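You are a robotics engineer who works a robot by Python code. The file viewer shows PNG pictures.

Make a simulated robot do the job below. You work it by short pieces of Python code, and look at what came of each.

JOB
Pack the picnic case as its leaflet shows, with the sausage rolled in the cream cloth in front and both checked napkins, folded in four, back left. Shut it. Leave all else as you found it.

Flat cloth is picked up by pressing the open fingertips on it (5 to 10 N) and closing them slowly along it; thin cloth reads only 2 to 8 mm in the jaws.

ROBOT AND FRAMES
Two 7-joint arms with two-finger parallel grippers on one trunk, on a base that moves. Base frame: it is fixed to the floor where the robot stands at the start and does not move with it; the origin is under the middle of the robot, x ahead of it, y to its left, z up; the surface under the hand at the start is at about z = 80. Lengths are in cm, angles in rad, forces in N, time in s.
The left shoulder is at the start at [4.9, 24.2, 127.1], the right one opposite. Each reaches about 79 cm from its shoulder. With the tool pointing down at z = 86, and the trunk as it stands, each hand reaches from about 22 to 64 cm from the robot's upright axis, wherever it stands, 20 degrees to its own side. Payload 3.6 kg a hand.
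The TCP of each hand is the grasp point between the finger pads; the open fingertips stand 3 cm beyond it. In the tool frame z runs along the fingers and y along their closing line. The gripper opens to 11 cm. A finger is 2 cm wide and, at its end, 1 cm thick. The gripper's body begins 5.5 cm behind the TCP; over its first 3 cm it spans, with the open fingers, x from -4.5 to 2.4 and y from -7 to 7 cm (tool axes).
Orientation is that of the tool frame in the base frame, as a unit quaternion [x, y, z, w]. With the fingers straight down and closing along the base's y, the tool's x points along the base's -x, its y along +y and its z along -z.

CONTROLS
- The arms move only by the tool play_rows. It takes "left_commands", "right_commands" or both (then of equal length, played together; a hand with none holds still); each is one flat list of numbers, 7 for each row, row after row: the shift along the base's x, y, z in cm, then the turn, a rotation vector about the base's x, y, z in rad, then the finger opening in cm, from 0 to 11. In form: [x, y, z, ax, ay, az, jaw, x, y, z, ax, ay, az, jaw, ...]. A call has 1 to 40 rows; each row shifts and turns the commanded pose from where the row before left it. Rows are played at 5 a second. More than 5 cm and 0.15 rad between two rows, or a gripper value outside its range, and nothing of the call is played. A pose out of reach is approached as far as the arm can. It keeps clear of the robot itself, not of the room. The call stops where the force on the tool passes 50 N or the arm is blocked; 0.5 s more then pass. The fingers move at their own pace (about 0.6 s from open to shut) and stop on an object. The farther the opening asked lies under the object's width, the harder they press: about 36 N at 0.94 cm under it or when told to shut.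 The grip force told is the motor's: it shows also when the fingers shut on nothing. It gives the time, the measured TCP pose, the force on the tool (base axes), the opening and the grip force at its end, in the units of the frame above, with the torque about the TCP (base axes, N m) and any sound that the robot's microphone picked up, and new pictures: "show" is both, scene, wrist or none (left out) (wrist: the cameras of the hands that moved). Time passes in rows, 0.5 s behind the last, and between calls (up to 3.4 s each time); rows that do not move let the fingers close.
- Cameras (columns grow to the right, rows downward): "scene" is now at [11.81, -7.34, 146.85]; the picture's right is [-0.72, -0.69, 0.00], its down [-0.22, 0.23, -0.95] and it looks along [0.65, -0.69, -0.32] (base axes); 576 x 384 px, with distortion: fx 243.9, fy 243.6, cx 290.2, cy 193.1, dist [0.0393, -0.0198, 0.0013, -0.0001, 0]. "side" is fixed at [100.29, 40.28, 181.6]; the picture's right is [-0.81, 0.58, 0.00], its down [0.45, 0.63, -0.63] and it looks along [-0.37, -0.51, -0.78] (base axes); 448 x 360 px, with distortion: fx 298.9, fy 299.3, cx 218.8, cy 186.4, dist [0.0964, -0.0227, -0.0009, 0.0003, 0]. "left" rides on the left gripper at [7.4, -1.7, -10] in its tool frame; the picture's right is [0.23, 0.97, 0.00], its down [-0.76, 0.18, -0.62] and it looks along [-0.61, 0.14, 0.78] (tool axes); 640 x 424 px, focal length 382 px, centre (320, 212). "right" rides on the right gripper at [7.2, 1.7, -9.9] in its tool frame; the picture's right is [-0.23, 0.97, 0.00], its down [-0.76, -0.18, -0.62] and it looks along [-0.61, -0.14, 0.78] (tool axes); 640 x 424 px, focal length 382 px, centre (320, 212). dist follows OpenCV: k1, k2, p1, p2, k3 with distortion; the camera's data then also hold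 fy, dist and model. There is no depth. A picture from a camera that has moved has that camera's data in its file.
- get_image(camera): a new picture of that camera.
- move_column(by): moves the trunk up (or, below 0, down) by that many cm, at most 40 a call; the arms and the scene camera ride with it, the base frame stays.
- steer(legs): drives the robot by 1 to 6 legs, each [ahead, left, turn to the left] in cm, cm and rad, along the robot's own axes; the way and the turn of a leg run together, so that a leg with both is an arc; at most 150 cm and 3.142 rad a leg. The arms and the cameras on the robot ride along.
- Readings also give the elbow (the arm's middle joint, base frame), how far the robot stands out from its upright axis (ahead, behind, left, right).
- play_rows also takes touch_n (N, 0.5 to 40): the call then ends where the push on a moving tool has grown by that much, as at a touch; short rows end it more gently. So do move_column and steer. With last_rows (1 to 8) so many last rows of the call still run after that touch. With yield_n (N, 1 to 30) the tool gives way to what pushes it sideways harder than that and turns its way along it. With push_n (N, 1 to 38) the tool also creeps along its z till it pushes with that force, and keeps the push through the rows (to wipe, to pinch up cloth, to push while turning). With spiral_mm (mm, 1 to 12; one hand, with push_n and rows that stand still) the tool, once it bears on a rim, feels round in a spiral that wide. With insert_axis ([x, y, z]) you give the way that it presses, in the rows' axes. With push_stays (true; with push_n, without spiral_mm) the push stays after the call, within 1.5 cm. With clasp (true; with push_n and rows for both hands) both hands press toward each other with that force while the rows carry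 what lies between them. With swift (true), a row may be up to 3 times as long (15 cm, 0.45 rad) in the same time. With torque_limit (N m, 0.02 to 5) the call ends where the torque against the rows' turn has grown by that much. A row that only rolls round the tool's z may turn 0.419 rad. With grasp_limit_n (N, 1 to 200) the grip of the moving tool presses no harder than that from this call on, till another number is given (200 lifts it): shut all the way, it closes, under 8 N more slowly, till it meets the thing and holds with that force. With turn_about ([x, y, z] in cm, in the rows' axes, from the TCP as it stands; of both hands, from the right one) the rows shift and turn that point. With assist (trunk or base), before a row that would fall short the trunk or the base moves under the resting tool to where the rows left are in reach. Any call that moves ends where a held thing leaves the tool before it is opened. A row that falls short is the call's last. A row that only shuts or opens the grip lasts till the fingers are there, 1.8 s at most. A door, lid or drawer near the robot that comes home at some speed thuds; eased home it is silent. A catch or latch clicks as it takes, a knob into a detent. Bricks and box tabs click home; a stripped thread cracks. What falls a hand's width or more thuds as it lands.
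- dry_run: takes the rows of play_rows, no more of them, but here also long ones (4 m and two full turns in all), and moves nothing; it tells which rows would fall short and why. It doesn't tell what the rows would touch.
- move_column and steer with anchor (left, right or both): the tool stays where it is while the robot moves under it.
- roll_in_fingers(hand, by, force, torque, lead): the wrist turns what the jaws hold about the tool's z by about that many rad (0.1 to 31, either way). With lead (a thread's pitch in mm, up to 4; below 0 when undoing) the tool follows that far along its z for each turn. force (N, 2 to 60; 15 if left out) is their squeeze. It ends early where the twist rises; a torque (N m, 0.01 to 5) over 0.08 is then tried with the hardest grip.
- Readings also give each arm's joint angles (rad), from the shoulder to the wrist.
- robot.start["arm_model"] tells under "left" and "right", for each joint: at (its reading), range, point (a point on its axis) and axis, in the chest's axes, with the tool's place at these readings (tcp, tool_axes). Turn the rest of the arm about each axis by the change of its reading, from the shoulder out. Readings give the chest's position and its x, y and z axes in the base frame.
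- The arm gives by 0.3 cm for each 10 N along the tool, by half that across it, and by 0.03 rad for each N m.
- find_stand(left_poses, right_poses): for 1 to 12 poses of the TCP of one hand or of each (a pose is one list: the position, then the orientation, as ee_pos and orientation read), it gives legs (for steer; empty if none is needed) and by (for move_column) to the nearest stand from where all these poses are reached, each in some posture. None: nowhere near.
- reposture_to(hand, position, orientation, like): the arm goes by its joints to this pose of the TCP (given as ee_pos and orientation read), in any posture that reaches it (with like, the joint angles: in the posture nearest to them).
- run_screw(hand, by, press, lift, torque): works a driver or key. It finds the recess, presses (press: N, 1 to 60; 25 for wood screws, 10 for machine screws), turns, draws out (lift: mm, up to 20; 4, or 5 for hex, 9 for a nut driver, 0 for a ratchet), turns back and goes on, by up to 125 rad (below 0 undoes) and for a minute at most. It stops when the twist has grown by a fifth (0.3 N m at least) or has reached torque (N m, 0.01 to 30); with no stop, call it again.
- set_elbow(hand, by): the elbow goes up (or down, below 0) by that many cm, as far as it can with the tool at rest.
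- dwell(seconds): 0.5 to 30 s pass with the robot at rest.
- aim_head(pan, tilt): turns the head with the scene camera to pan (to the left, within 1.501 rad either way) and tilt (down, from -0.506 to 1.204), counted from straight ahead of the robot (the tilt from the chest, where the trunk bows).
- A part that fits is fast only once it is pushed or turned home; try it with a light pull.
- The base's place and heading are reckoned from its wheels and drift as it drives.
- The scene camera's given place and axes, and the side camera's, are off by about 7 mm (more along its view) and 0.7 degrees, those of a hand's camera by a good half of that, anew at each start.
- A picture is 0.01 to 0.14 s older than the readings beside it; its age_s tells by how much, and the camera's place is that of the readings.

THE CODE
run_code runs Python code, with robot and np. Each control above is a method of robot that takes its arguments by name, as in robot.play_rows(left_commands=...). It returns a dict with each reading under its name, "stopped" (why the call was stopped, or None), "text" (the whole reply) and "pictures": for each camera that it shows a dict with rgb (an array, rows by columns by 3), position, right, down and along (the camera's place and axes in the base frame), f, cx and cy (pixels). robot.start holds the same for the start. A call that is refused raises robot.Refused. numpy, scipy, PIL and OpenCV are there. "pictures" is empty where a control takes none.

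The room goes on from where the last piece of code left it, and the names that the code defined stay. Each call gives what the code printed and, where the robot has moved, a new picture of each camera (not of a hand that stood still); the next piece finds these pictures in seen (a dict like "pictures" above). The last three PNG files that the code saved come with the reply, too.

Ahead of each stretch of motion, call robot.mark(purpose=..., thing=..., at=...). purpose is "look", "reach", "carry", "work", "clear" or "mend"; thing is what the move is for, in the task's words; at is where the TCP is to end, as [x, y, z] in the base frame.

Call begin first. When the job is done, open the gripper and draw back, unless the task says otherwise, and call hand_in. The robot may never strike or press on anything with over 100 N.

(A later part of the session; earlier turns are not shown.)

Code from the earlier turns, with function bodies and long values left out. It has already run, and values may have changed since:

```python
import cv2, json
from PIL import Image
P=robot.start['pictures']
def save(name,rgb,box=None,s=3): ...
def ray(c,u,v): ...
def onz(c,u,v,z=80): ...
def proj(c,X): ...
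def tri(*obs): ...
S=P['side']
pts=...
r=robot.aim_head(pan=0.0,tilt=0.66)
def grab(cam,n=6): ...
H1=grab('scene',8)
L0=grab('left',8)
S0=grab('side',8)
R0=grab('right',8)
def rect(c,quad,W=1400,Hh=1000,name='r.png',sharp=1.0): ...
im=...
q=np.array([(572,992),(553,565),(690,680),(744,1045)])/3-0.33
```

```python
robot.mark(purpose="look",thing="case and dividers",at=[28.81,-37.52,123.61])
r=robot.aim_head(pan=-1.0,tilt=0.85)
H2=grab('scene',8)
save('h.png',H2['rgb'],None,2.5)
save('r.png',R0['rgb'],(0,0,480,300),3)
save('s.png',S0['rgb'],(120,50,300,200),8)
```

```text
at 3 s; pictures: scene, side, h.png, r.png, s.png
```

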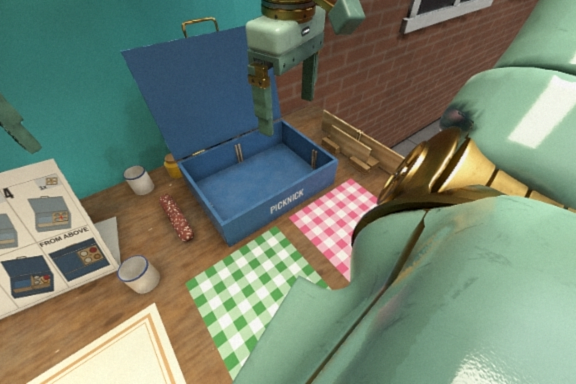

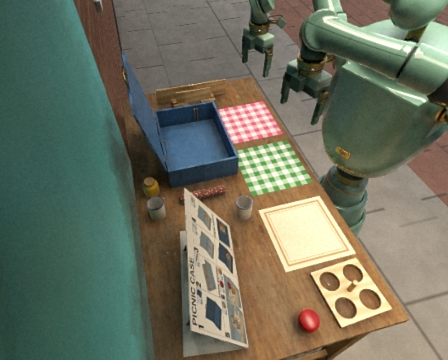

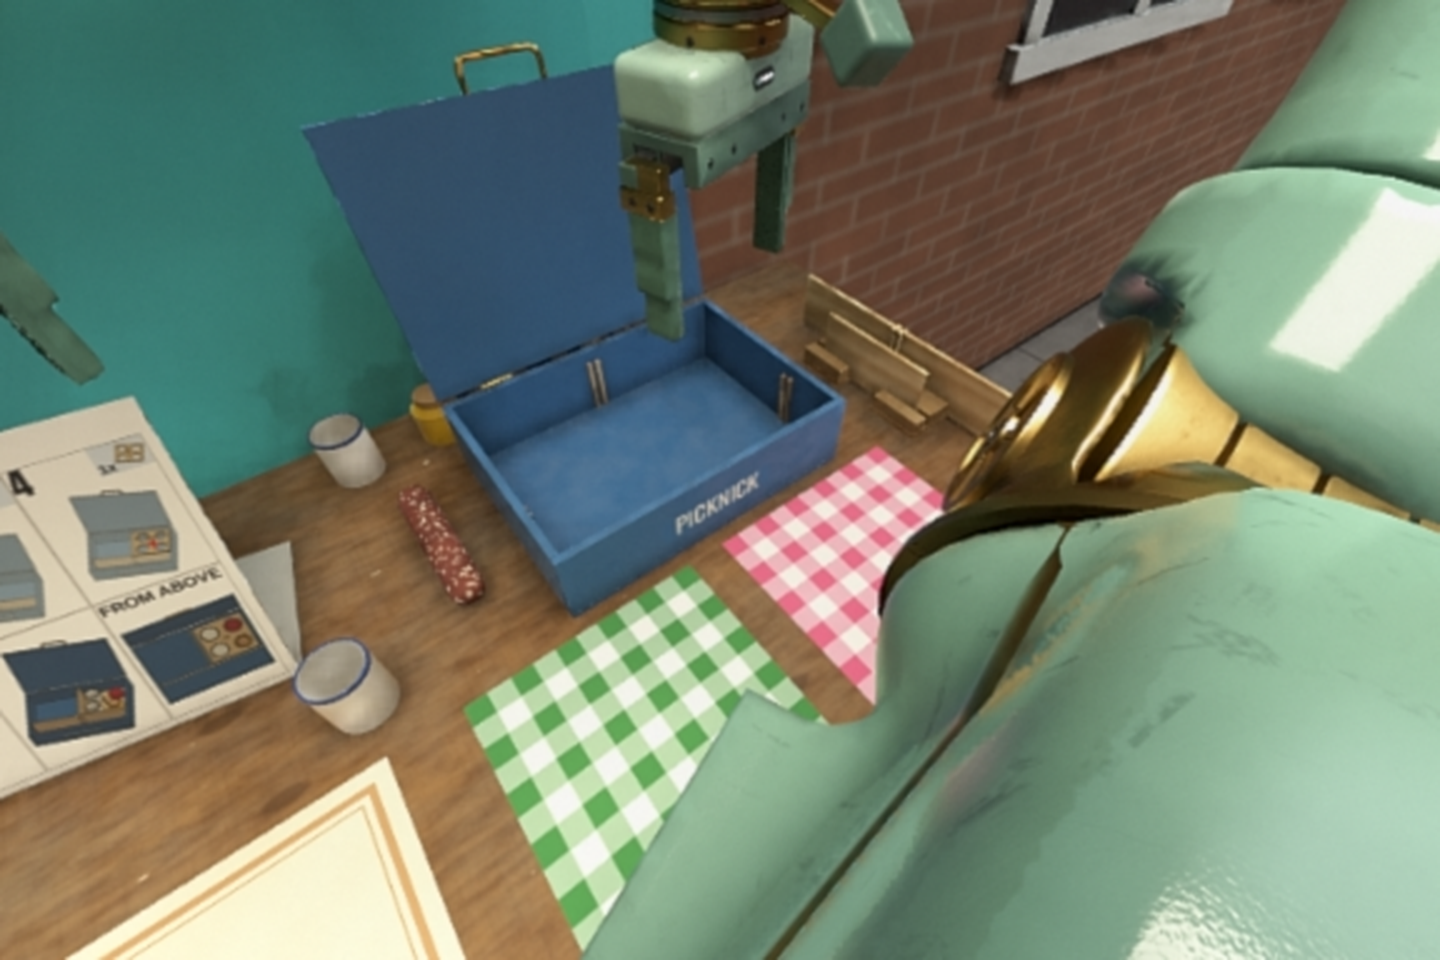

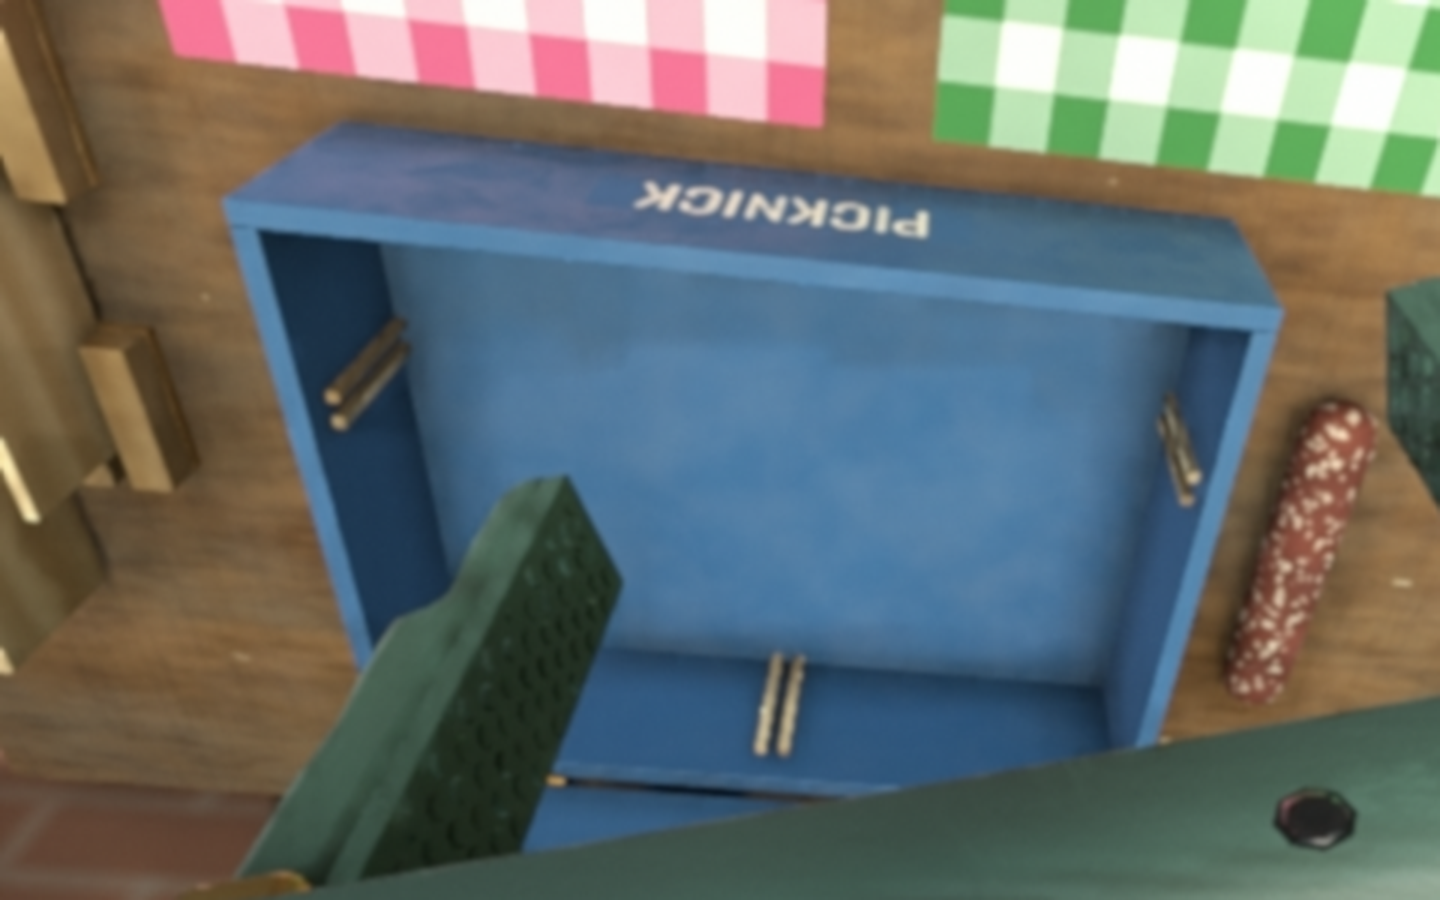

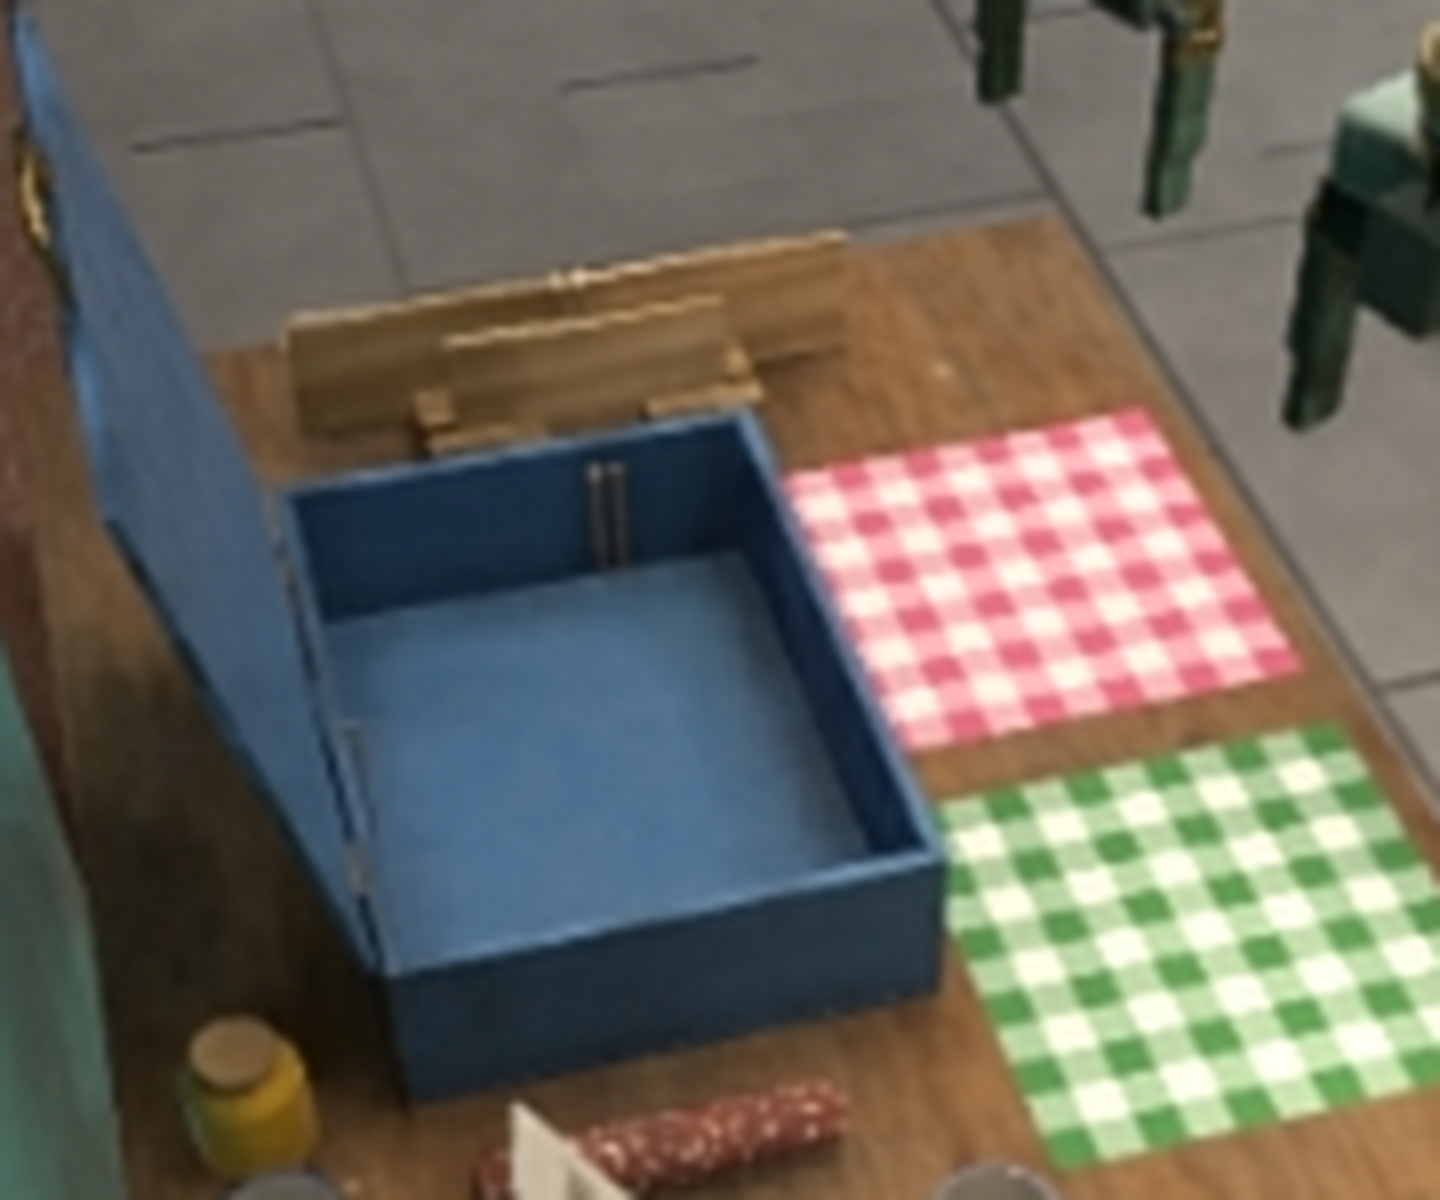

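```python
from scipy.optimize import least_squares
from scipy.spatial.transform import Rotation as Rot
def sc(d,s,o=(0,0)): return {k:(v[0]/s+o[0],v[1]/s+o[1]) for k,v in d.items()}
obs={}
obs['H1']=sc({'cFL':(567,697),'cFR':(790,772),'gFL':(863,798),'gFR':(1180,906),'pFL':(1243,928),'kFLb':(1006,824),'kFLt':(1038,768),'tFL':(361,697),'tFR':(501,737),'tNR':(384,928),'tNL':(220,863),'TNL':(155,908),'lBR':(785,655),'lTR':(853,418),'lBL':(528,543),'lTL':(567,343),'lidTL':(1111,294)},2.5)
obs['H2']=sc({'cFR':(386,758),'gFL':(464,710),'gFR':(692,565),'pFL':(723,545),'pFR':(877,446),'kFLb':(574,615),'kFLt':(556,566),'kFRt':(845,400),'kFRb':(836,457),'kBRt':(706,301),'kBLt':(441,403),'lidTL':(303,128),'lTR':(133,397),'lBR':(297,676),'LDb':(809,275),'SDb':(830,312),'SDf':(928,372)},2.5)
obs['R0']=sc({'pFR':(176,54),'pFL':(823,128),'gFR':(934,139),'kFRt':(223,200),'kFRb':(345,122),'kFLt':(1283,311),'kFLb':(1232,218),'SDb':(31,518),'LDb':(5,672)},3)
obs['R0'].update({'gFL':(509.5,69),'cFR':(559,74)})
obs['L0']={'cFR':(292,28),'cFL':(431,122),'tFR':(480,101),'tFL':(557,150),'lBR':(271.5,119),'lBL':(429,243)}
obs['S0']=sc({'TNL':(1226,960),'lBL':(744,1045),'lTL':(572,992),'lTR':(553,565),'cFR':(776,631),'cNR':(960,588),'cNL':(1067,762),'cFL':(858,815),'gNR':(863,423),'gNL':(938,546),'gFL':(760,590),'pNR':(789,304),'pNL':(848,401),'tFR':(932,819),'tNR':(1069,773),'tNL':(1175,925),'tFL':(1025,980)},3)
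obs['S0'].update(sc({'kFLb':(940,992),'kFLt':(942,858),'kFRt':(745,408),'kBRt':(278,492),'kBLt':(388,978),'LDb':(289,318),'LDf':(848,232),'SDb':(444,342),'SDf':(722,296),'lidTL':(108,522)},8,(120,50)))
cams={'H1':H1,'H2':H2,'R0':R0,'L0':L0,'S0':S0}
mount={'H1':'H','H2':'H','R0':'R','L0':'L','S0':'S'}
def corr(c,e):
    # e: mount error in camera axes (3 shift, 3 turn)
    B=np.stack([c['right'],c['down'],c['along']],1)
    u,_,vt=np.linalg.svd(B);B=u@vt
    B2=B@Rot.from_rotvec(e[3:]).as_matrix()
    d=dict(c);d['position']=np.asarray(c['position'])+B@e[:3];d['right'],d['down'],d['along']=B2.T
    return d
names=sorted({k for o in obs.values() for k in o})
flat=[n for n in names if n[0] in 'cgp' or n in('kFLb','kFRb','TNL')]
X0={}
for n in names:
    o=[(cams[c],*obs[c][n]) for c in obs if n in obs[c]]
    X0[n]=tri(*o)[0] if len(o)>1 else onz(*o[0],z=80 if n in flat else 87)
ms=['H','R','L','S']; sig={'H':(.5,.009),'S':(.5,.009),'R':(.35,.006),'L':(.35,.006)}
def unp(x):
    E={m:x[6*i:6*i+6] for i,m in enumerate(ms)}; X={n:x[25+3*i:28+3*i] for i,n in enumerate(names)}
    return E,x[24],X
def res(x):
    E,z,X=unp(x);r=[]
    for m in ms: r+=list(E[m][:3]/sig[m][0])+list(E[m][3:]/sig[m][1])
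    for c in obs:
        cc=corr(cams[c],E[mount[c]]);ns=list(obs[c])
        r+=list(((proj(cc,[X[n] for n in ns])-np.array([obs[c][n] for n in ns]))/0.6).ravel())
    for n in flat: r.append((X[n][2]-z)/0.05)
    r.append((X['LDf'][2]-X['LDb'][2])/0.05);r.append((X['SDf'][2]-X['SDb'][2])/0.05)
    return np.array(r)
s=least_squares(res,np.concatenate([np.zeros(24),[80],np.concatenate([X0[n] for n in names])]),loss='soft_l1')
E,zt,X=unp(s.x);print('z',zt,'cost',s.cost)
for m in ms: print(m,E[m][:3],np.degrees(E[m][3:]))
d=X['pFR']-X['cFL'];th=np.arctan2(d[1],d[0])+np.pi/2;print('th',th)
d=X['kFRt']-X['kFLt'];print('case th',np.arctan2(d[1],d[0])+np.pi/2)
def T(p,th=th): p=np.asarray(p);return np.array([np.cos(th)*p[0]+np.sin(th)*p[1],-np.sin(th)*p[0]+np.cos(th)*p[1],p[2]])
for n in names: print(n,X[n],T(X[n]))
```

```text
z 79.49294567608597 cost 22.690087895806226
H [-0.29 -0.4   0.97] [0.11 0.3  0.04]
R [-0.38  0.56 -0.67] [-0.04 -0.23  0.1 ]
L [ 0.2  -0.33  0.17] [0.18 0.06 0.28]
S [0.29 0.31 0.09] [-0.24 -0.58 -0.12]
th -0.3383369907310174
case th -0.3366278785303751
LDb [ 47.68 -92.69  89.11] [ 75.74 -71.61  89.11]
LDf [ 11.77 -79.61  89.11] [ 37.53 -71.19  89.11]
SDb [ 40.19 -85.26  88.59] [ 66.21 -67.09  88.59]
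SDf [ 22.49 -79.31  88.59] [ 47.54 -67.35  88.59]
TNL [36.07 50.75 79.49] [17.18 59.84 79.49]
cFL [56.64 18.53 79.5 ] [47.28 36.28 79.5 ]
cFR [47.69 -6.92 79.49] [47.29  9.3  79.49]
cNL [31.35 27.57 79.49] [20.43 36.42 79.49]
cNR [22.01  2.12 79.49] [20.06  9.3  79.49]
gFL [ 45.16 -13.96  79.5 ] [47.24  1.82 79.5 ]
gFR [ 35.79 -40.58  79.49] [ 47.23 -26.4   79.49]
gNL [18.88 -5.02 79.49] [19.47  1.53 79.49]
gNR [  9.64 -30.56  79.49] [ 19.24 -25.62  79.49]
kBLt [ 71.05 -37.73  90.44] [ 79.54 -12.01  90.44]
kBRt [ 57.02 -76.24  89.71] [ 79.09 -52.99  89.71]
kFLb [ 42.63 -27.65  79.5 ] [ 49.39 -11.94  79.5 ]
kFLt [ 42.74 -27.62  90.05] [ 49.48 -11.87  90.05]
kFRb [ 29.04 -66.19  79.49] [ 49.36 -52.8   79.49]
kFRt [ 29.09 -66.61  89.81] [ 49.55 -53.18  89.81]
lBL [82.28 29.26 79.95] [67.9  54.91 79.95]
lBR [62.05 -7.48 80.1 ] [61.01 13.54 80.1 ]
lTL [ 95.48  21.91 106.15] [ 82.8   52.35 106.15]
lTR [ 75.34 -15.   105.99] [ 76.05  10.85 105.99]
lidTL [ 77.65 -40.11 119.76] [ 86.56 -12.07 119.76]
pFL [ 34.17 -45.29  79.48] [ 47.27 -31.38  79.48]
pFR [ 24.87 -71.76  79.49] [ 47.28 -59.43  79.49]
pNL [  7.98 -35.97  79.49] [ 19.47 -31.29  79.49]
pNR [ -1.29 -62.24  79.49] [ 19.44 -59.14  79.49]
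tFL [55.61 40.82 81.6 ] [38.91 56.96 81.6 ]
tFR [50.79 23.9  81.41] [39.98 39.4  81.41]
tNL [38.87 45.69 81.64] [21.5  56.   81.64]
tNR [33.79 28.78 81.56] [22.33 38.36 81.56]
at 3 s; pictures: none, as the robot has not moved
```

```python
TH=-0.338
def Rz(t): return Rot.from_rotvec([0,0,t])
def W(p): return Rz(TH).apply(np.asarray(p,float))
def Tt(p): return Rz(-TH).apply(np.asarray(p,float))
R0down=Rot.from_quat([0,1,0,0])
def ori(yaw=0,pitch=0,roll=0):
    # table frame; pitch>0: fingers lean forward (away from the robot) before the yaw
    return Rz(TH+yaw)*Rot.from_rotvec([0,-pitch,0])*Rot.from_rotvec([roll,0,0])*R0down
def pose(p,R): return [float(x) for x in W(p)]+[float(x) for x in R.as_quat()]
for nm,p,R in [('hole',(73.5,-47,89),ori()),('cup2 down',(86.3,1,87),ori()),('cup2 30',(86.3,1,87),ori(0,.5)),('cup2 45',(86.3,1,87),ori(0,.8)),('cup2 70',(86.3,1,87),ori(0,1.2))]:
    for h in('left','right'):
        r=robot.find_stand(**{h+'_poses':[pose(p,R)]})
        print(nm,h,r['text'])
```

```text
hole left legs: [[-7.5, -37.5, 0.0], [0.0, 0.0, -1.571]]
by: -10.0
hole right legs: [[-7.5, -30.0, 0.0], [0.0, 0.0, 0.524]]
by: -10.0
cup2 down left legs: None
by: None
cup2 down right legs: [[7.5, 0.0, 0.0], [0.0, 0.0, 1.047]]
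by: -10.0
cup2 30 left legs: [[7.5, 7.5, 0.0], [0.0, 0.0, -1.571]]
by: -10.0
cup2 30 right legs: [[7.5, 0.0, 0.0], [0.0, 0.0, 1.047]]
by: -10.0
cup2 45 left legs: [[7.5, 0.0, 0.0], [0.0, 0.0, -1.047]]
by: -10.0
cup2 45 right legs: [[7.5, 7.5, 0.0], [0.0, 0.0, 0.524]]
by: -10.0
cup2 70 left legs: [[7.5, 0.0, 0.0], [0.0, 0.0, -1.047]]
by: -10.0
cup2 70 right legs: []
by: -30.0
at 3 s; pictures: scene, side
```

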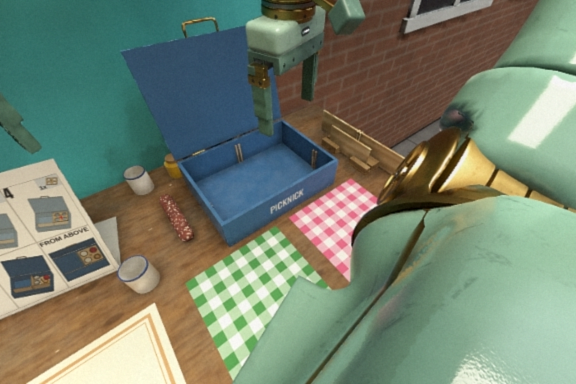

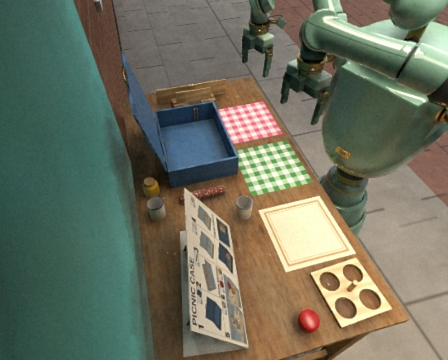

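```python
save('s.png',S0['rgb'],(270,0,448,300),4.5)
save('a.png',L0['rgb'],(440,0,640,220),6)
save('b.png',H1['rgb'],(290,180,430,310),9)
```

```text
at 3 s; pictures: s.png, a.png, b.png
```

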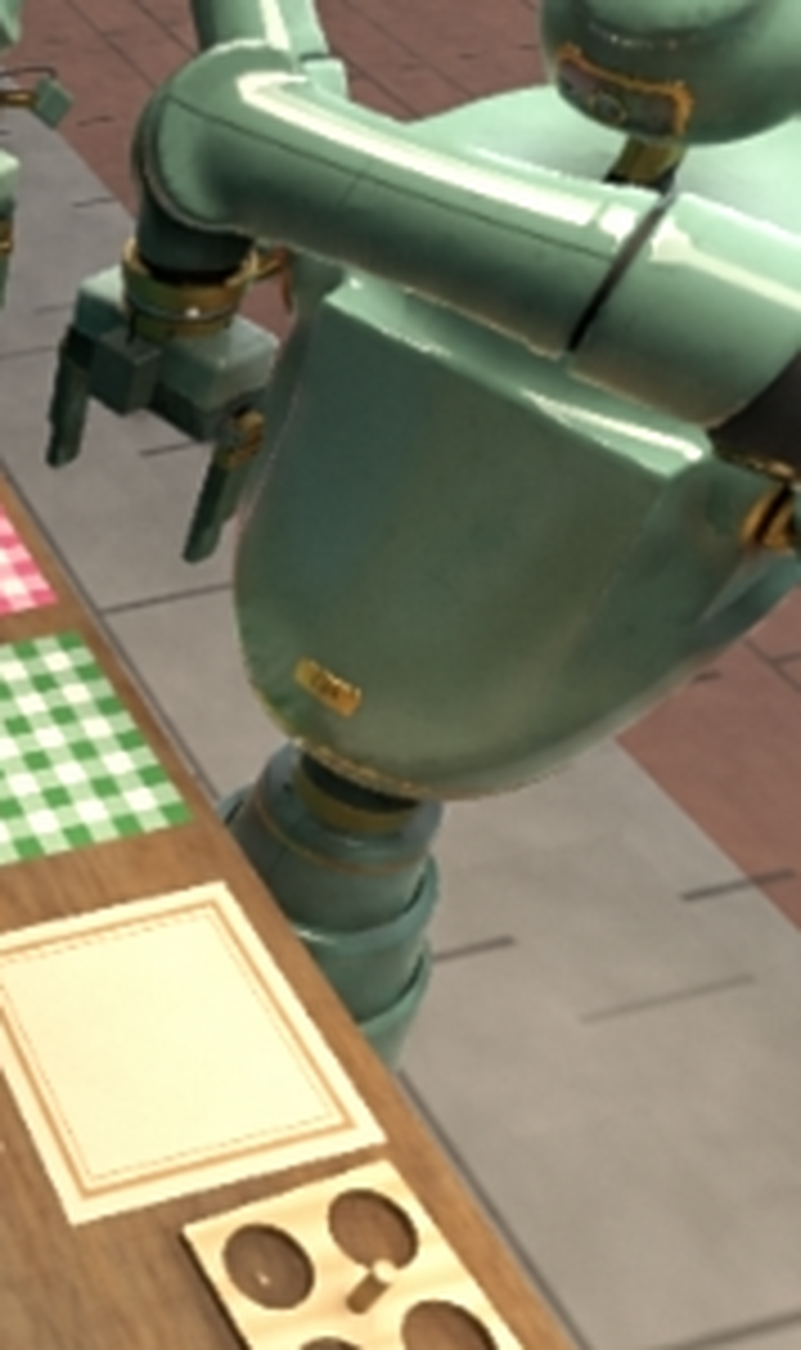

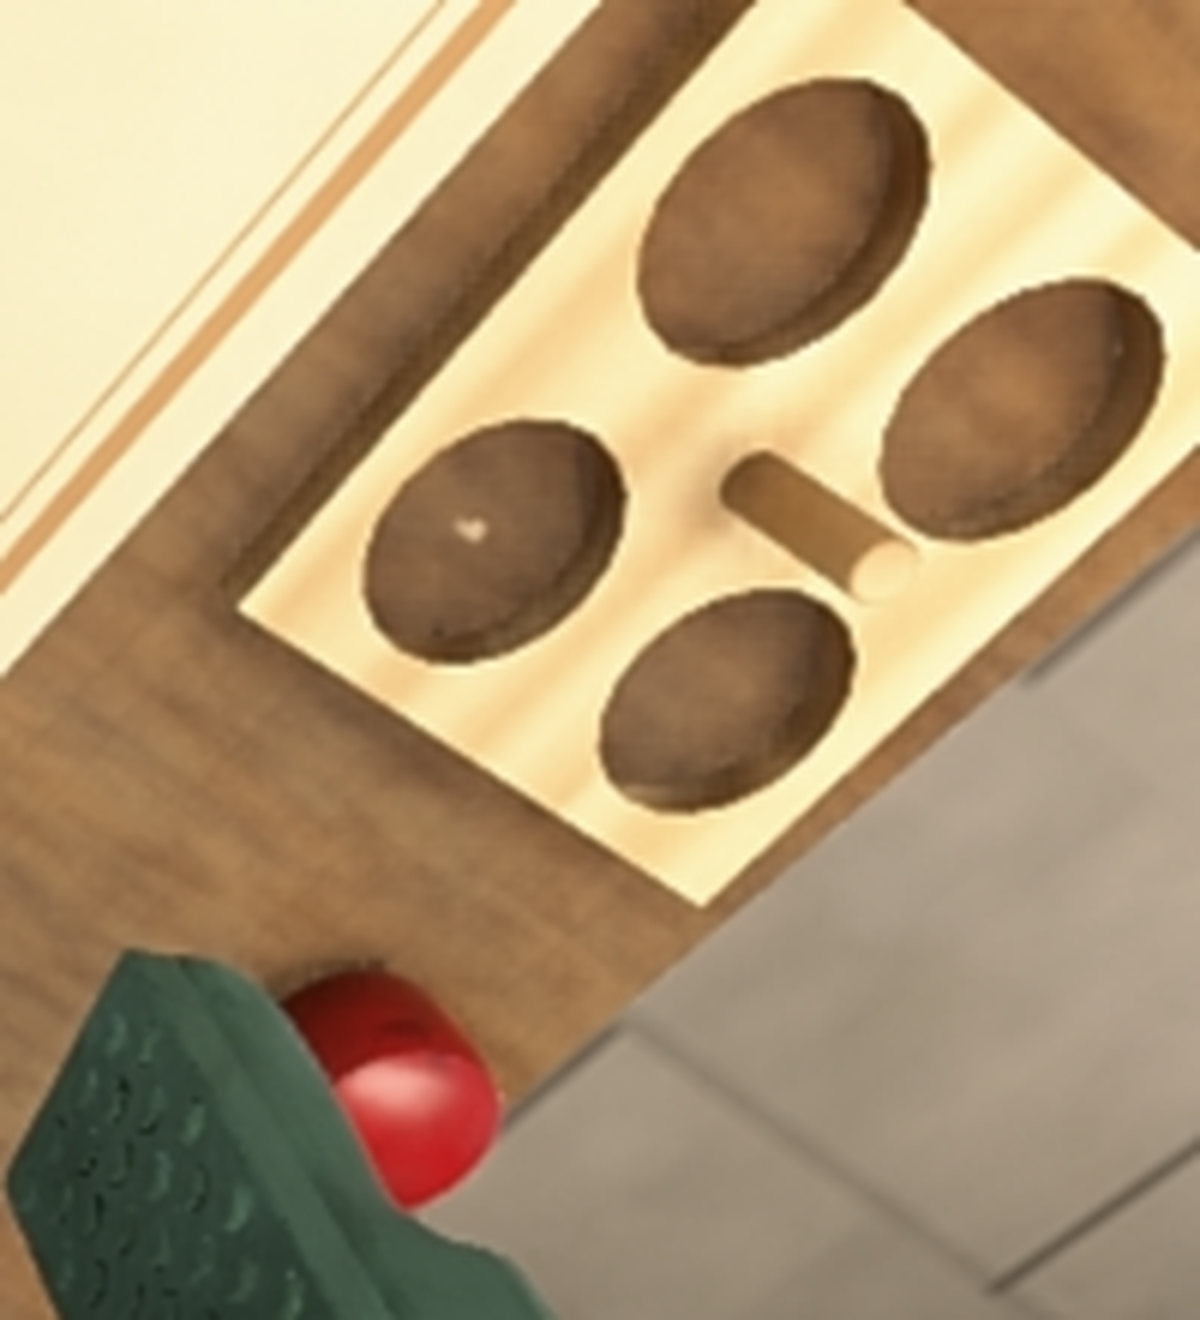

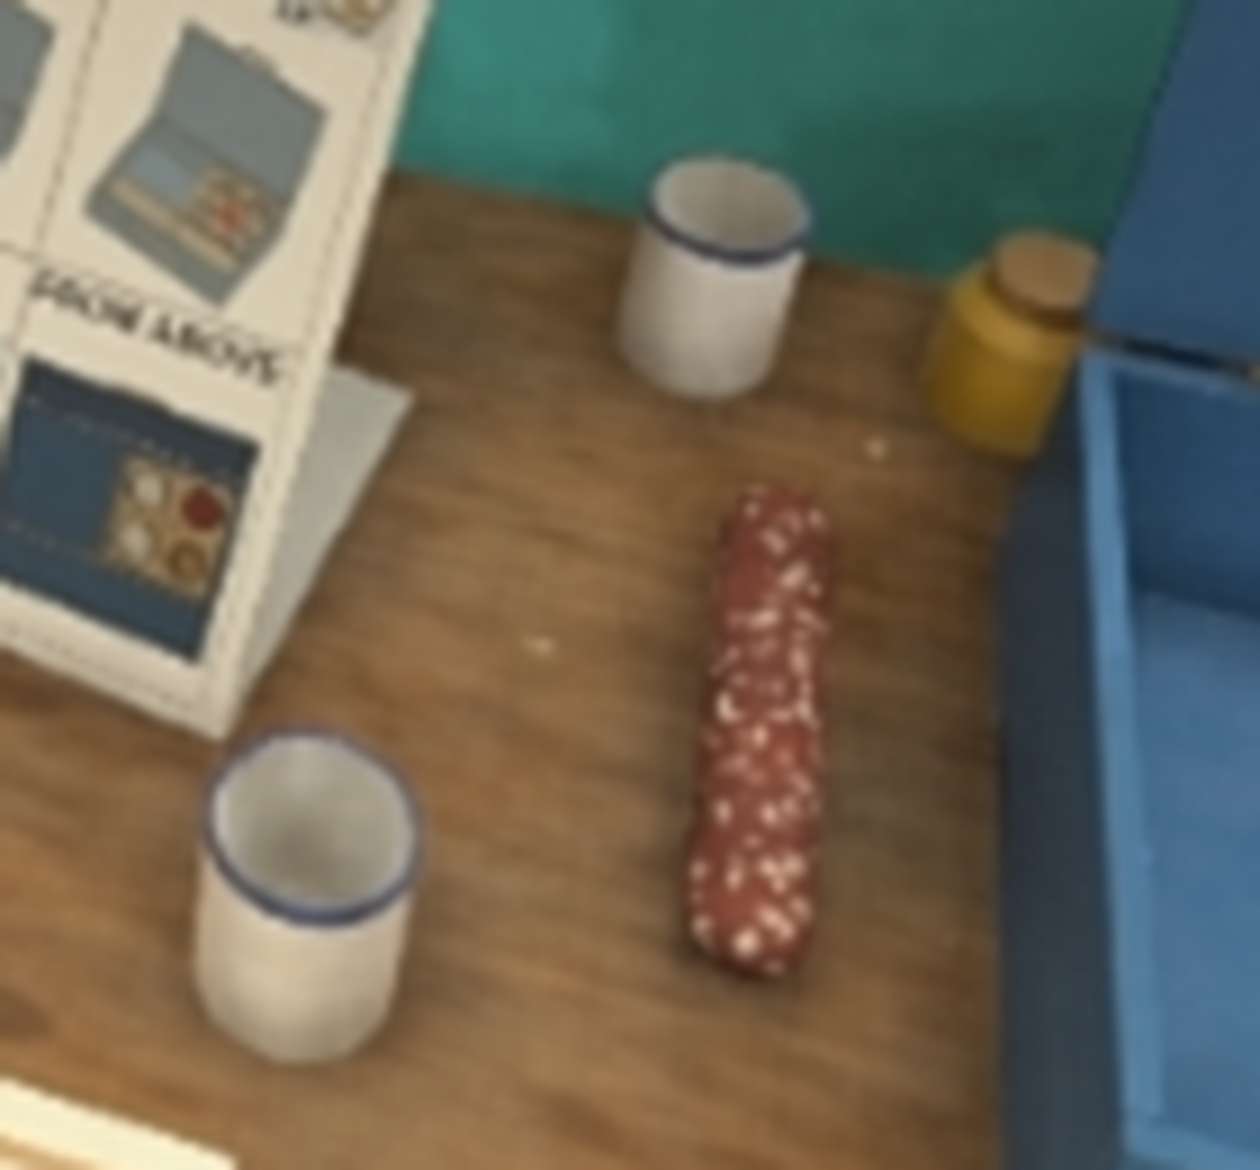

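```python
C={k:corr(cams[k],E[mount[k]]) for k in cams}
def toT(c):
    d=dict(c)
    for k in('position','right','down','along'): d[k]=Tt(c[k])
    return d
CT={k:toT(C[k]) for k in C}
def ortho(c,z,a0,a1,b0,b1,s=30,name=None,grid=5):
    # picture: up = +a, left = +b
    A=a1-(np.arange(int((a1-a0)*s))+.5)/s;B=b1-(np.arange(int((b1-b0)*s))+.5)/s
    AA,BB=np.meshgrid(A,B,indexing='ij')
    Xp=np.stack([AA,BB,np.full_like(AA,z)],-1).reshape(-1,3)-c['position']
    x=Xp@c['right'];y=Xp@c['down'];w=Xp@c['along'];x=x/w;y=y/w
    k1,k2,p1,p2,k3=c.get('dist',np.zeros(5));r2=x*x+y*y;rad=1+k1*r2+k2*r2*r2
    u=c['f']*(x*rad+2*p1*x*y+p2*(r2+2*x*x))+c['cx']-.5;v=c.get('fy',c['f'])*(y*rad+p1*(r2+2*y*y)+2*p2*x*y)+c['cy']-.5
    u[(w<=0)|(r2>3)]=-99
    im=cv2.remap(c['rgb'].astype(np.float32),u.reshape(AA.shape).astype(np.float32),v.reshape(AA.shape).astype(np.float32),cv2.INTER_CUBIC)
    im=np.ascontiguousarray(np.clip(im,0,255).astype(np.uint8))
    if grid:
        for a in np.arange(np.ceil(a0/grid)*grid,a1,grid):
            y=int((a1-a)*s);cv2.putText(im,'%g'%a,(2,y-2),0,0.5,(255,255,0),1)
            for b in np.arange(np.ceil(b0/grid)*grid,b1,grid):
                x=int((b1-b)*s);cv2.drawMarker(im,(x,y),(0,255,255),cv2.MARKER_CROSS,9,1)
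        for b in np.arange(np.ceil(b0/grid)*grid,b1,grid): cv2.putText(im,'%g'%b,(int((b1-b)*s)+2,14),0,0.5,(255,255,0),1)
    if name: Image.fromarray(im).save(name)
    return im
def over(c,lines,box=None,s=4,name=None,col=(255,0,255)):
    box=box or (0,0,c['rgb'].shape[1],c['rgb'].shape[0])
    im=Image.fromarray(np.clip(c['rgb'],0,255).astype(np.uint8)).crop(box);im=np.array(im.resize((int(im.width*s),int(im.height*s)),Image.LANCZOS))
    for L in lines:
        L=np.atleast_2d(L);p=(proj(c,L)-box[:2])*s-.5
        if len(L)==1: cv2.drawMarker(im,tuple(np.round(p[0]).astype(int).tolist()),col,cv2.MARKER_CROSS,12,1)
        else: cv2.polylines(im,[np.round(p*16).astype(np.int32)],False,col,1,cv2.LINE_AA,4)
    if name: Image.fromarray(im).save(name)
    return im
def circ(a,b,z,r): t=np.linspace(0,2*np.pi,49);return np.stack([a+r*np.cos(t),b+r*np.sin(t),np.full(49,z)],1)
def hcat(ims,name):
    h=max(i.shape[0] for i in ims);Image.fromarray(np.hstack([np.pad(i,((0,h-i.shape[0]),(0,4),(0,0))) for i in ims])).save(name)
h1=lambda u,v:(CT['H1'],290+u/9,180+v/9); h2=lambda u,v:(CT['H2'],u/2.5,v/2.5); s3=lambda u,v:(CT['S0'],u/3,v/3)
print('cup1 top',tri(h1(314,826),h2(333,671),s3(734,607),(CT['L0'],263,82)))
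print('cup2 top',tri(h1(729,210),h2(336,432),s3(465,609)))
print('jar top',tri(h1(1048,270),s3(450,545)))
print('apple',tri((CT['H1'],442/2.5,636/2.5),s3(927,961)))
print('post top',tri((CT['L0'],440+884/6,571/6),(CT['S0'],270+386/4.5,1272/4.5),(CT['H1'],348/2.5,763/2.5)))
print('saus near',tri(h1(752,915),h2(466,582),(CT['R0'],1342/3,435/3)))
print('saus far',tri(h1(779,520),h2(416,501),(CT['R0'],1258/3,676/3)))
ortho(CT['L0'],81.5,18,52,35,62,30,'o.png')
```

```text
cup1 top (array([53.68,  8.97, 87.23]), [0.09, 0.04, 0.05, 0.08])
cup2 top (array([87.02, -0.34, 86.98]), [0.08, 0.04, 0.12])
jar top (array([ 87.55, -12.04,  86.71]), [0.06, 0.06])
apple (array([48.03, 53.12, 82.93]), [0.03, 0.03])
post top (array([30.67, 47.71, 87.67]), [0.06, 0.06, 0.06])
saus near (array([58.84, -4.18, 82.22]), [0.28, 0.43, 0.21])
saus far (array([75.5 , -3.99, 81.69]), [0.38, 0.29, 0.1])
at 3 s; pictures: o.png
```

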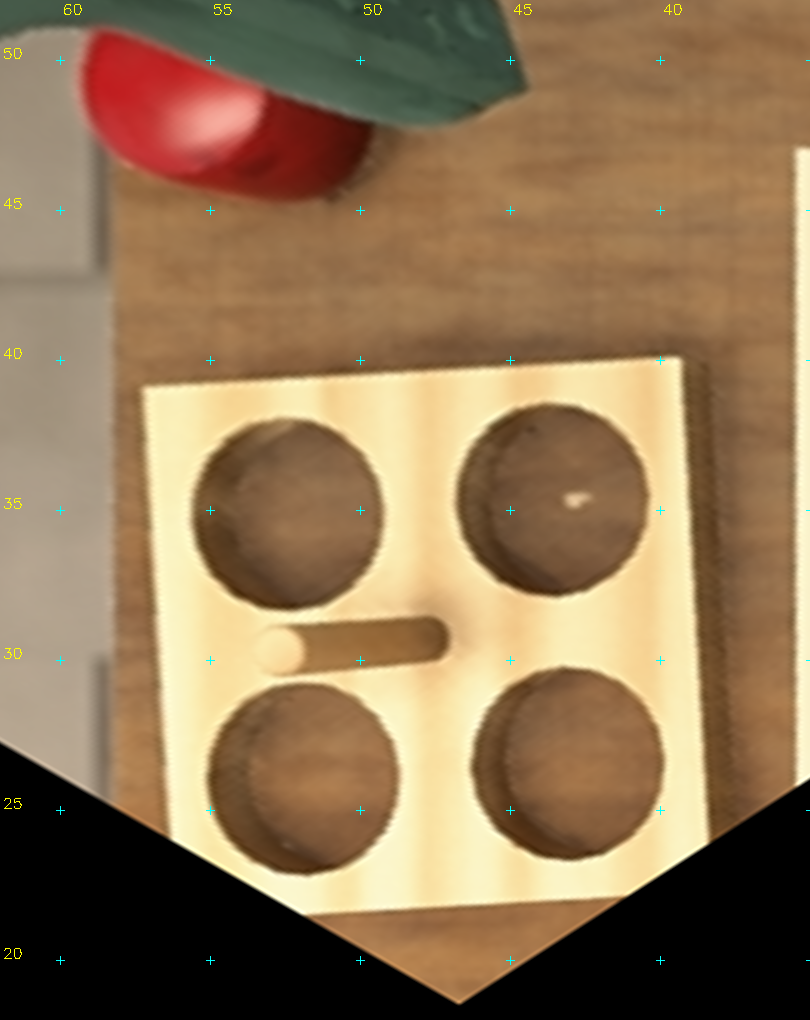

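```python
print('wall',onz(*h1(400,172),z=79.5),onz(*h1(900,275),z=79.5),onz(*h2(220,490),z=79.5),onz(*s3(400,560),z=79.5),onz(*s3(460,1050),z=79.5))
L=[circ(53.68,8.97,87.2,2.9),circ(53.68,8.97,79.5,2.9),circ(87,-.34,87.1,2.9),circ(87,-.34,79.5,2.9),circ(87.5,-12,86.7,2),circ(87.5,-12,79.5,2.8),circ(87.5,-12,84.5,2.8)]
hcat([over(CT['H1'],L,(300,185,420,305),7),over(CT['S0'],L,(135,165,265,230),6)],'o.png')
# trunk outline: rays of the side camera against upright planes
c=C['S0']
for nm,(u,v) in {'chest bottom':(360,780),'badge':(328,686),'chest top mid':(500,385),'col r edge':(441,815),'col l edge':(285,750),'col2 r':(438,880),'col2 l':(220,810),'chest sil':(236,590),'chest sil2':(450,798)}.items():
    p,r=ray(c,270+u/4.5,v/4.5)
    t=-(p[:2]@r[:2])/(r[:2]@r[:2]); q=p+t*r
    print(nm,'closest to axis',q,np.linalg.norm(q[:2]).round(1),' on y=0',p-r*p[1]/r[1])
```

```text
wall [94.38 13.41 79.5 ] [94.51 -8.31 79.5 ] [95.   15.17 79.5 ] [ 95.3  -17.48  79.5 ] [95.24 47.4  79.5 ]
chest bottom closest to axis [ 0.   -0.01 77.34] 0.0  on y=0 [ 0.02  0.   77.35]
badge closest to axis [ 2.74 -5.75 87.5 ] 6.4  on y=0 [14.83  0.   99.15]
chest top mid closest to axis [  1.75  -3.87 120.16] 4.2  on y=0 [ 10.31   0.   125.48]
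col r edge closest to axis [-2.43  7.52 77.51] 7.9  on y=0 [-25.76   0.    53.9 ]
col l edge closest to axis [ 3.34 -6.81 77.89] 7.6  on y=0 [17.25  0.   92.75]
col2 r closest to axis [-3.03 10.32 69.53] 10.8  on y=0 [-38.18   0.    31.45]
col2 l closest to axis [ 5.28 -9.91 66.7 ] 11.2  on y=0 [23.9  0.  89.2]
chest sil closest to axis [  8.93 -14.73  96.38] 17.2  on y=0 [ 33.22   0.   119.  ]
chest sil2 closest to axis [-2.4   7.42 79.99] 7.8  on y=0 [-25.36   0.    57.3 ]
at 3 s; pictures: o.png
```

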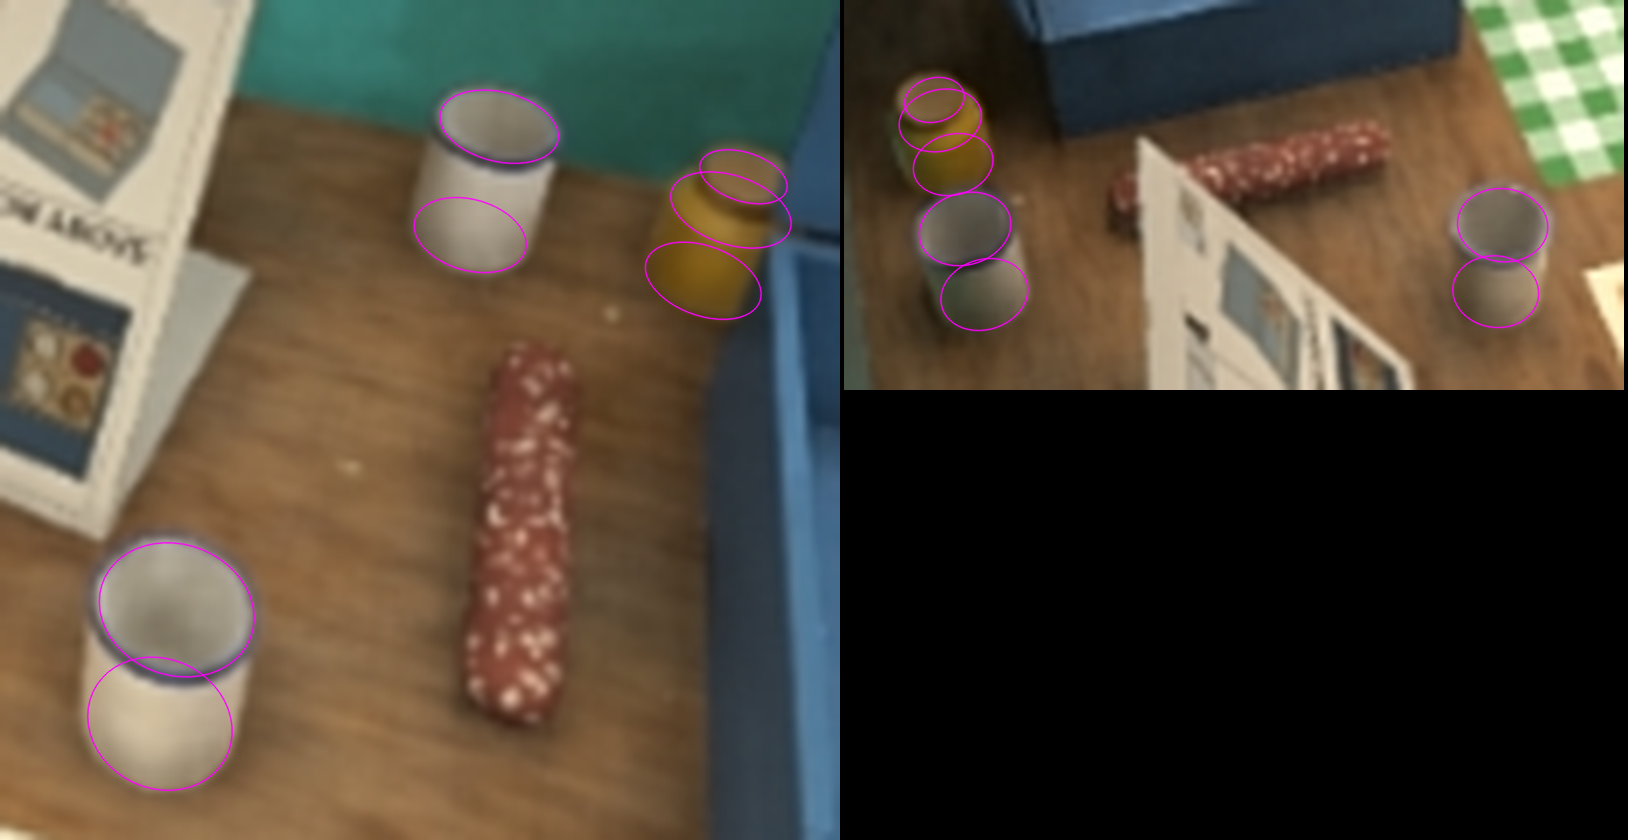

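```python
r0=lambda u,v:(CT['R0'],u/3,v/3); s8=lambda u,v:(CT['S0'],120+u/8,50+v/8)
print('R groove front top',tri(r0(332,396),s8(616,468),h2(790,378)))
print('R groove back top',tri(r0(339,421),s8(594,469),h2(782,375)))
print('back groove right top',tri(r0(761,748),h2(598,361)))
print('back groove left top',tri(r0(784,749),h2(590,364)))
print('floor FR',tri(s8(738,552),r0(378,236)), 'floor BR',tri(h2(706,357),(CT['H1'],1378/2.5,692/2.5)),'floor BL',tri(r0(1103,686),(CT['H1'],1042/2.5,616/2.5)))
hcat([ortho(CT['R0'],88.6,44,84,-75,-8,22)],'o.png')
AM=robot.start['arm_model']
def fk(hand,q):
    m=AM[hand];R=np.eye(3);t=np.zeros(3);pts=[];ax=[]
    for i in range(7):
        p=np.array(m['point'][i]);a=np.array(m['axis'][i]);a=a/np.linalg.norm(a)
        pts.append(R@p+t);ax.append(R@a)
        Ri=Rot.from_rotvec(a*(q[i]-m['at'][i])).as_matrix()
        t=R@(p-Ri@p)+t;R=R@Ri
    return R@np.array(m['tcp'])+t,Rot.from_matrix(R@np.array(m['tool_axes']).T),np.array(pts),np.array(ax)
for h in('left','right'):
    p,R,pts,ax=fk(h,robot.start[h+'_joint angles']);Rc=np.array(robot.start['chest axes']).T
    print(Rc@p+robot.start['chest position'],(Rot.from_matrix(Rc)*R).as_quat())
    for e in(0.035,0.2,0.4,0.6):
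        q=np.array(AM[h]['at']);q[3]=e;pts=fk(h,q)[2];print(e,np.linalg.norm(pts[5]-pts[1]))
```

```text
R groove front top (array([ 58.41, -51.79,  88.32]), [0.05, 0.09, 0.12])
R groove back top (array([ 59.73, -51.73,  88.29]), [0.13, 0.15, 0.17])
back groove right top (array([ 77.82, -33.05,  88.45]), [0.03, 0.03])
back groove left top (array([ 77.68, -31.75,  88.59]), [0.01, 0.01])
floor FR (array([ 52.1 , -49.85,  82.83]), [1.22, 1.22]) floor BR (array([ 77.66, -51.65,  81.02]), [0.29, 0.29]) floor BL (array([ 72.55, -14.6 ,  86.32]), [0.5, 0.5])
[ 41.2   -4.46 129.9 ] [-0.  1. -0.  0.]
0.035 60.09418492957416
0.2 60.28437229893914
0.4 59.966080059229476
0.6 59.04959668532197
[ 28.82 -37.52 123.65] [-0.  1.  0.  0.]
0.035 60.095656193369656
0.2 60.28556946581073
0.4 59.96692621692685
0.6 59.050074445309356
at 3 s; pictures: o.png
```

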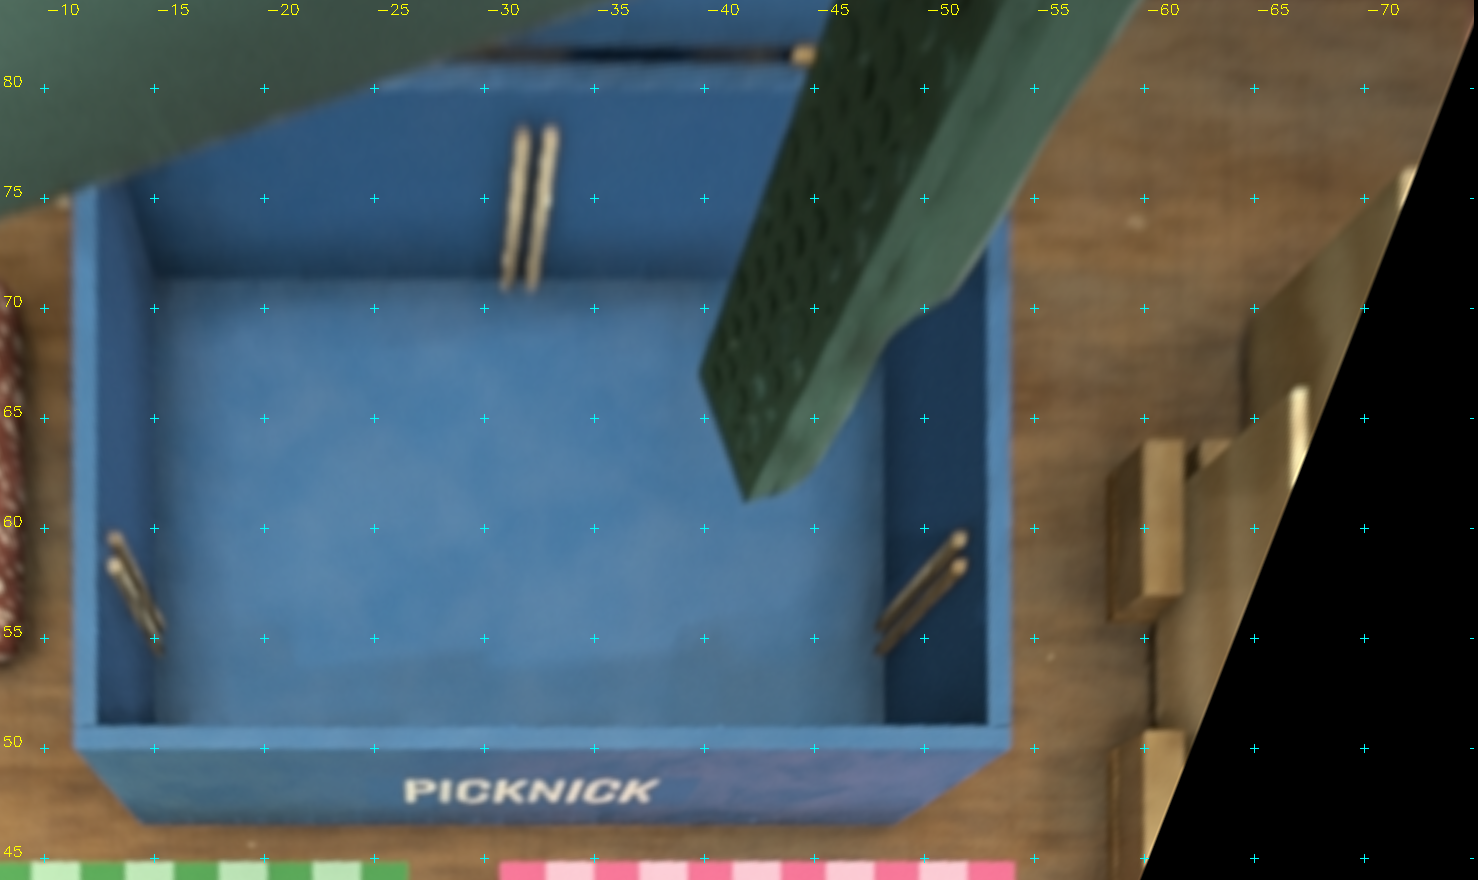

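```python
def tool_pose(r,h): return np.array(r[h+'_ee_pos']),Rot.from_quat(r[h+'_orientation'])
def finger_lines(p,R,w):
    L=[]
    for sg in(1,-1):
        y=sg*w/2
        L.append(p+R.apply([[1,y,-4],[1,y,3],[-1,y,3],[-1,y,-4]]))
        L.append(p+R.apply([[1,y,3],[1,y+sg,3],[1,y+sg,0]]))
    return L
ims=[]
for h,k in(('left','L0'),('right','R0')):
    p,R=tool_pose(robot.start,h)
    c=dict(cams[k]);c['rgb']=255*(c['rgb']/255)**0.6
    ims.append(over(c,finger_lines(p,R,11.02),(40,70,600,280),2.8))
Image.fromarray(np.vstack(ims)).save('o.png')
Hs=P['scene']
hcat([over(Hs,[],(360,250,490,370),7),over(H2,[],(310,100,420,190),8)],'p.png')
print(onz(*s3(755,230),z=79.5),onz(*s3(1226,960),z=79.5))
```

```text
[ 17.37 -83.96  79.5 ] [17.36 59.91 79.5 ]
at 3 s; pictures: o.png, p.png
```

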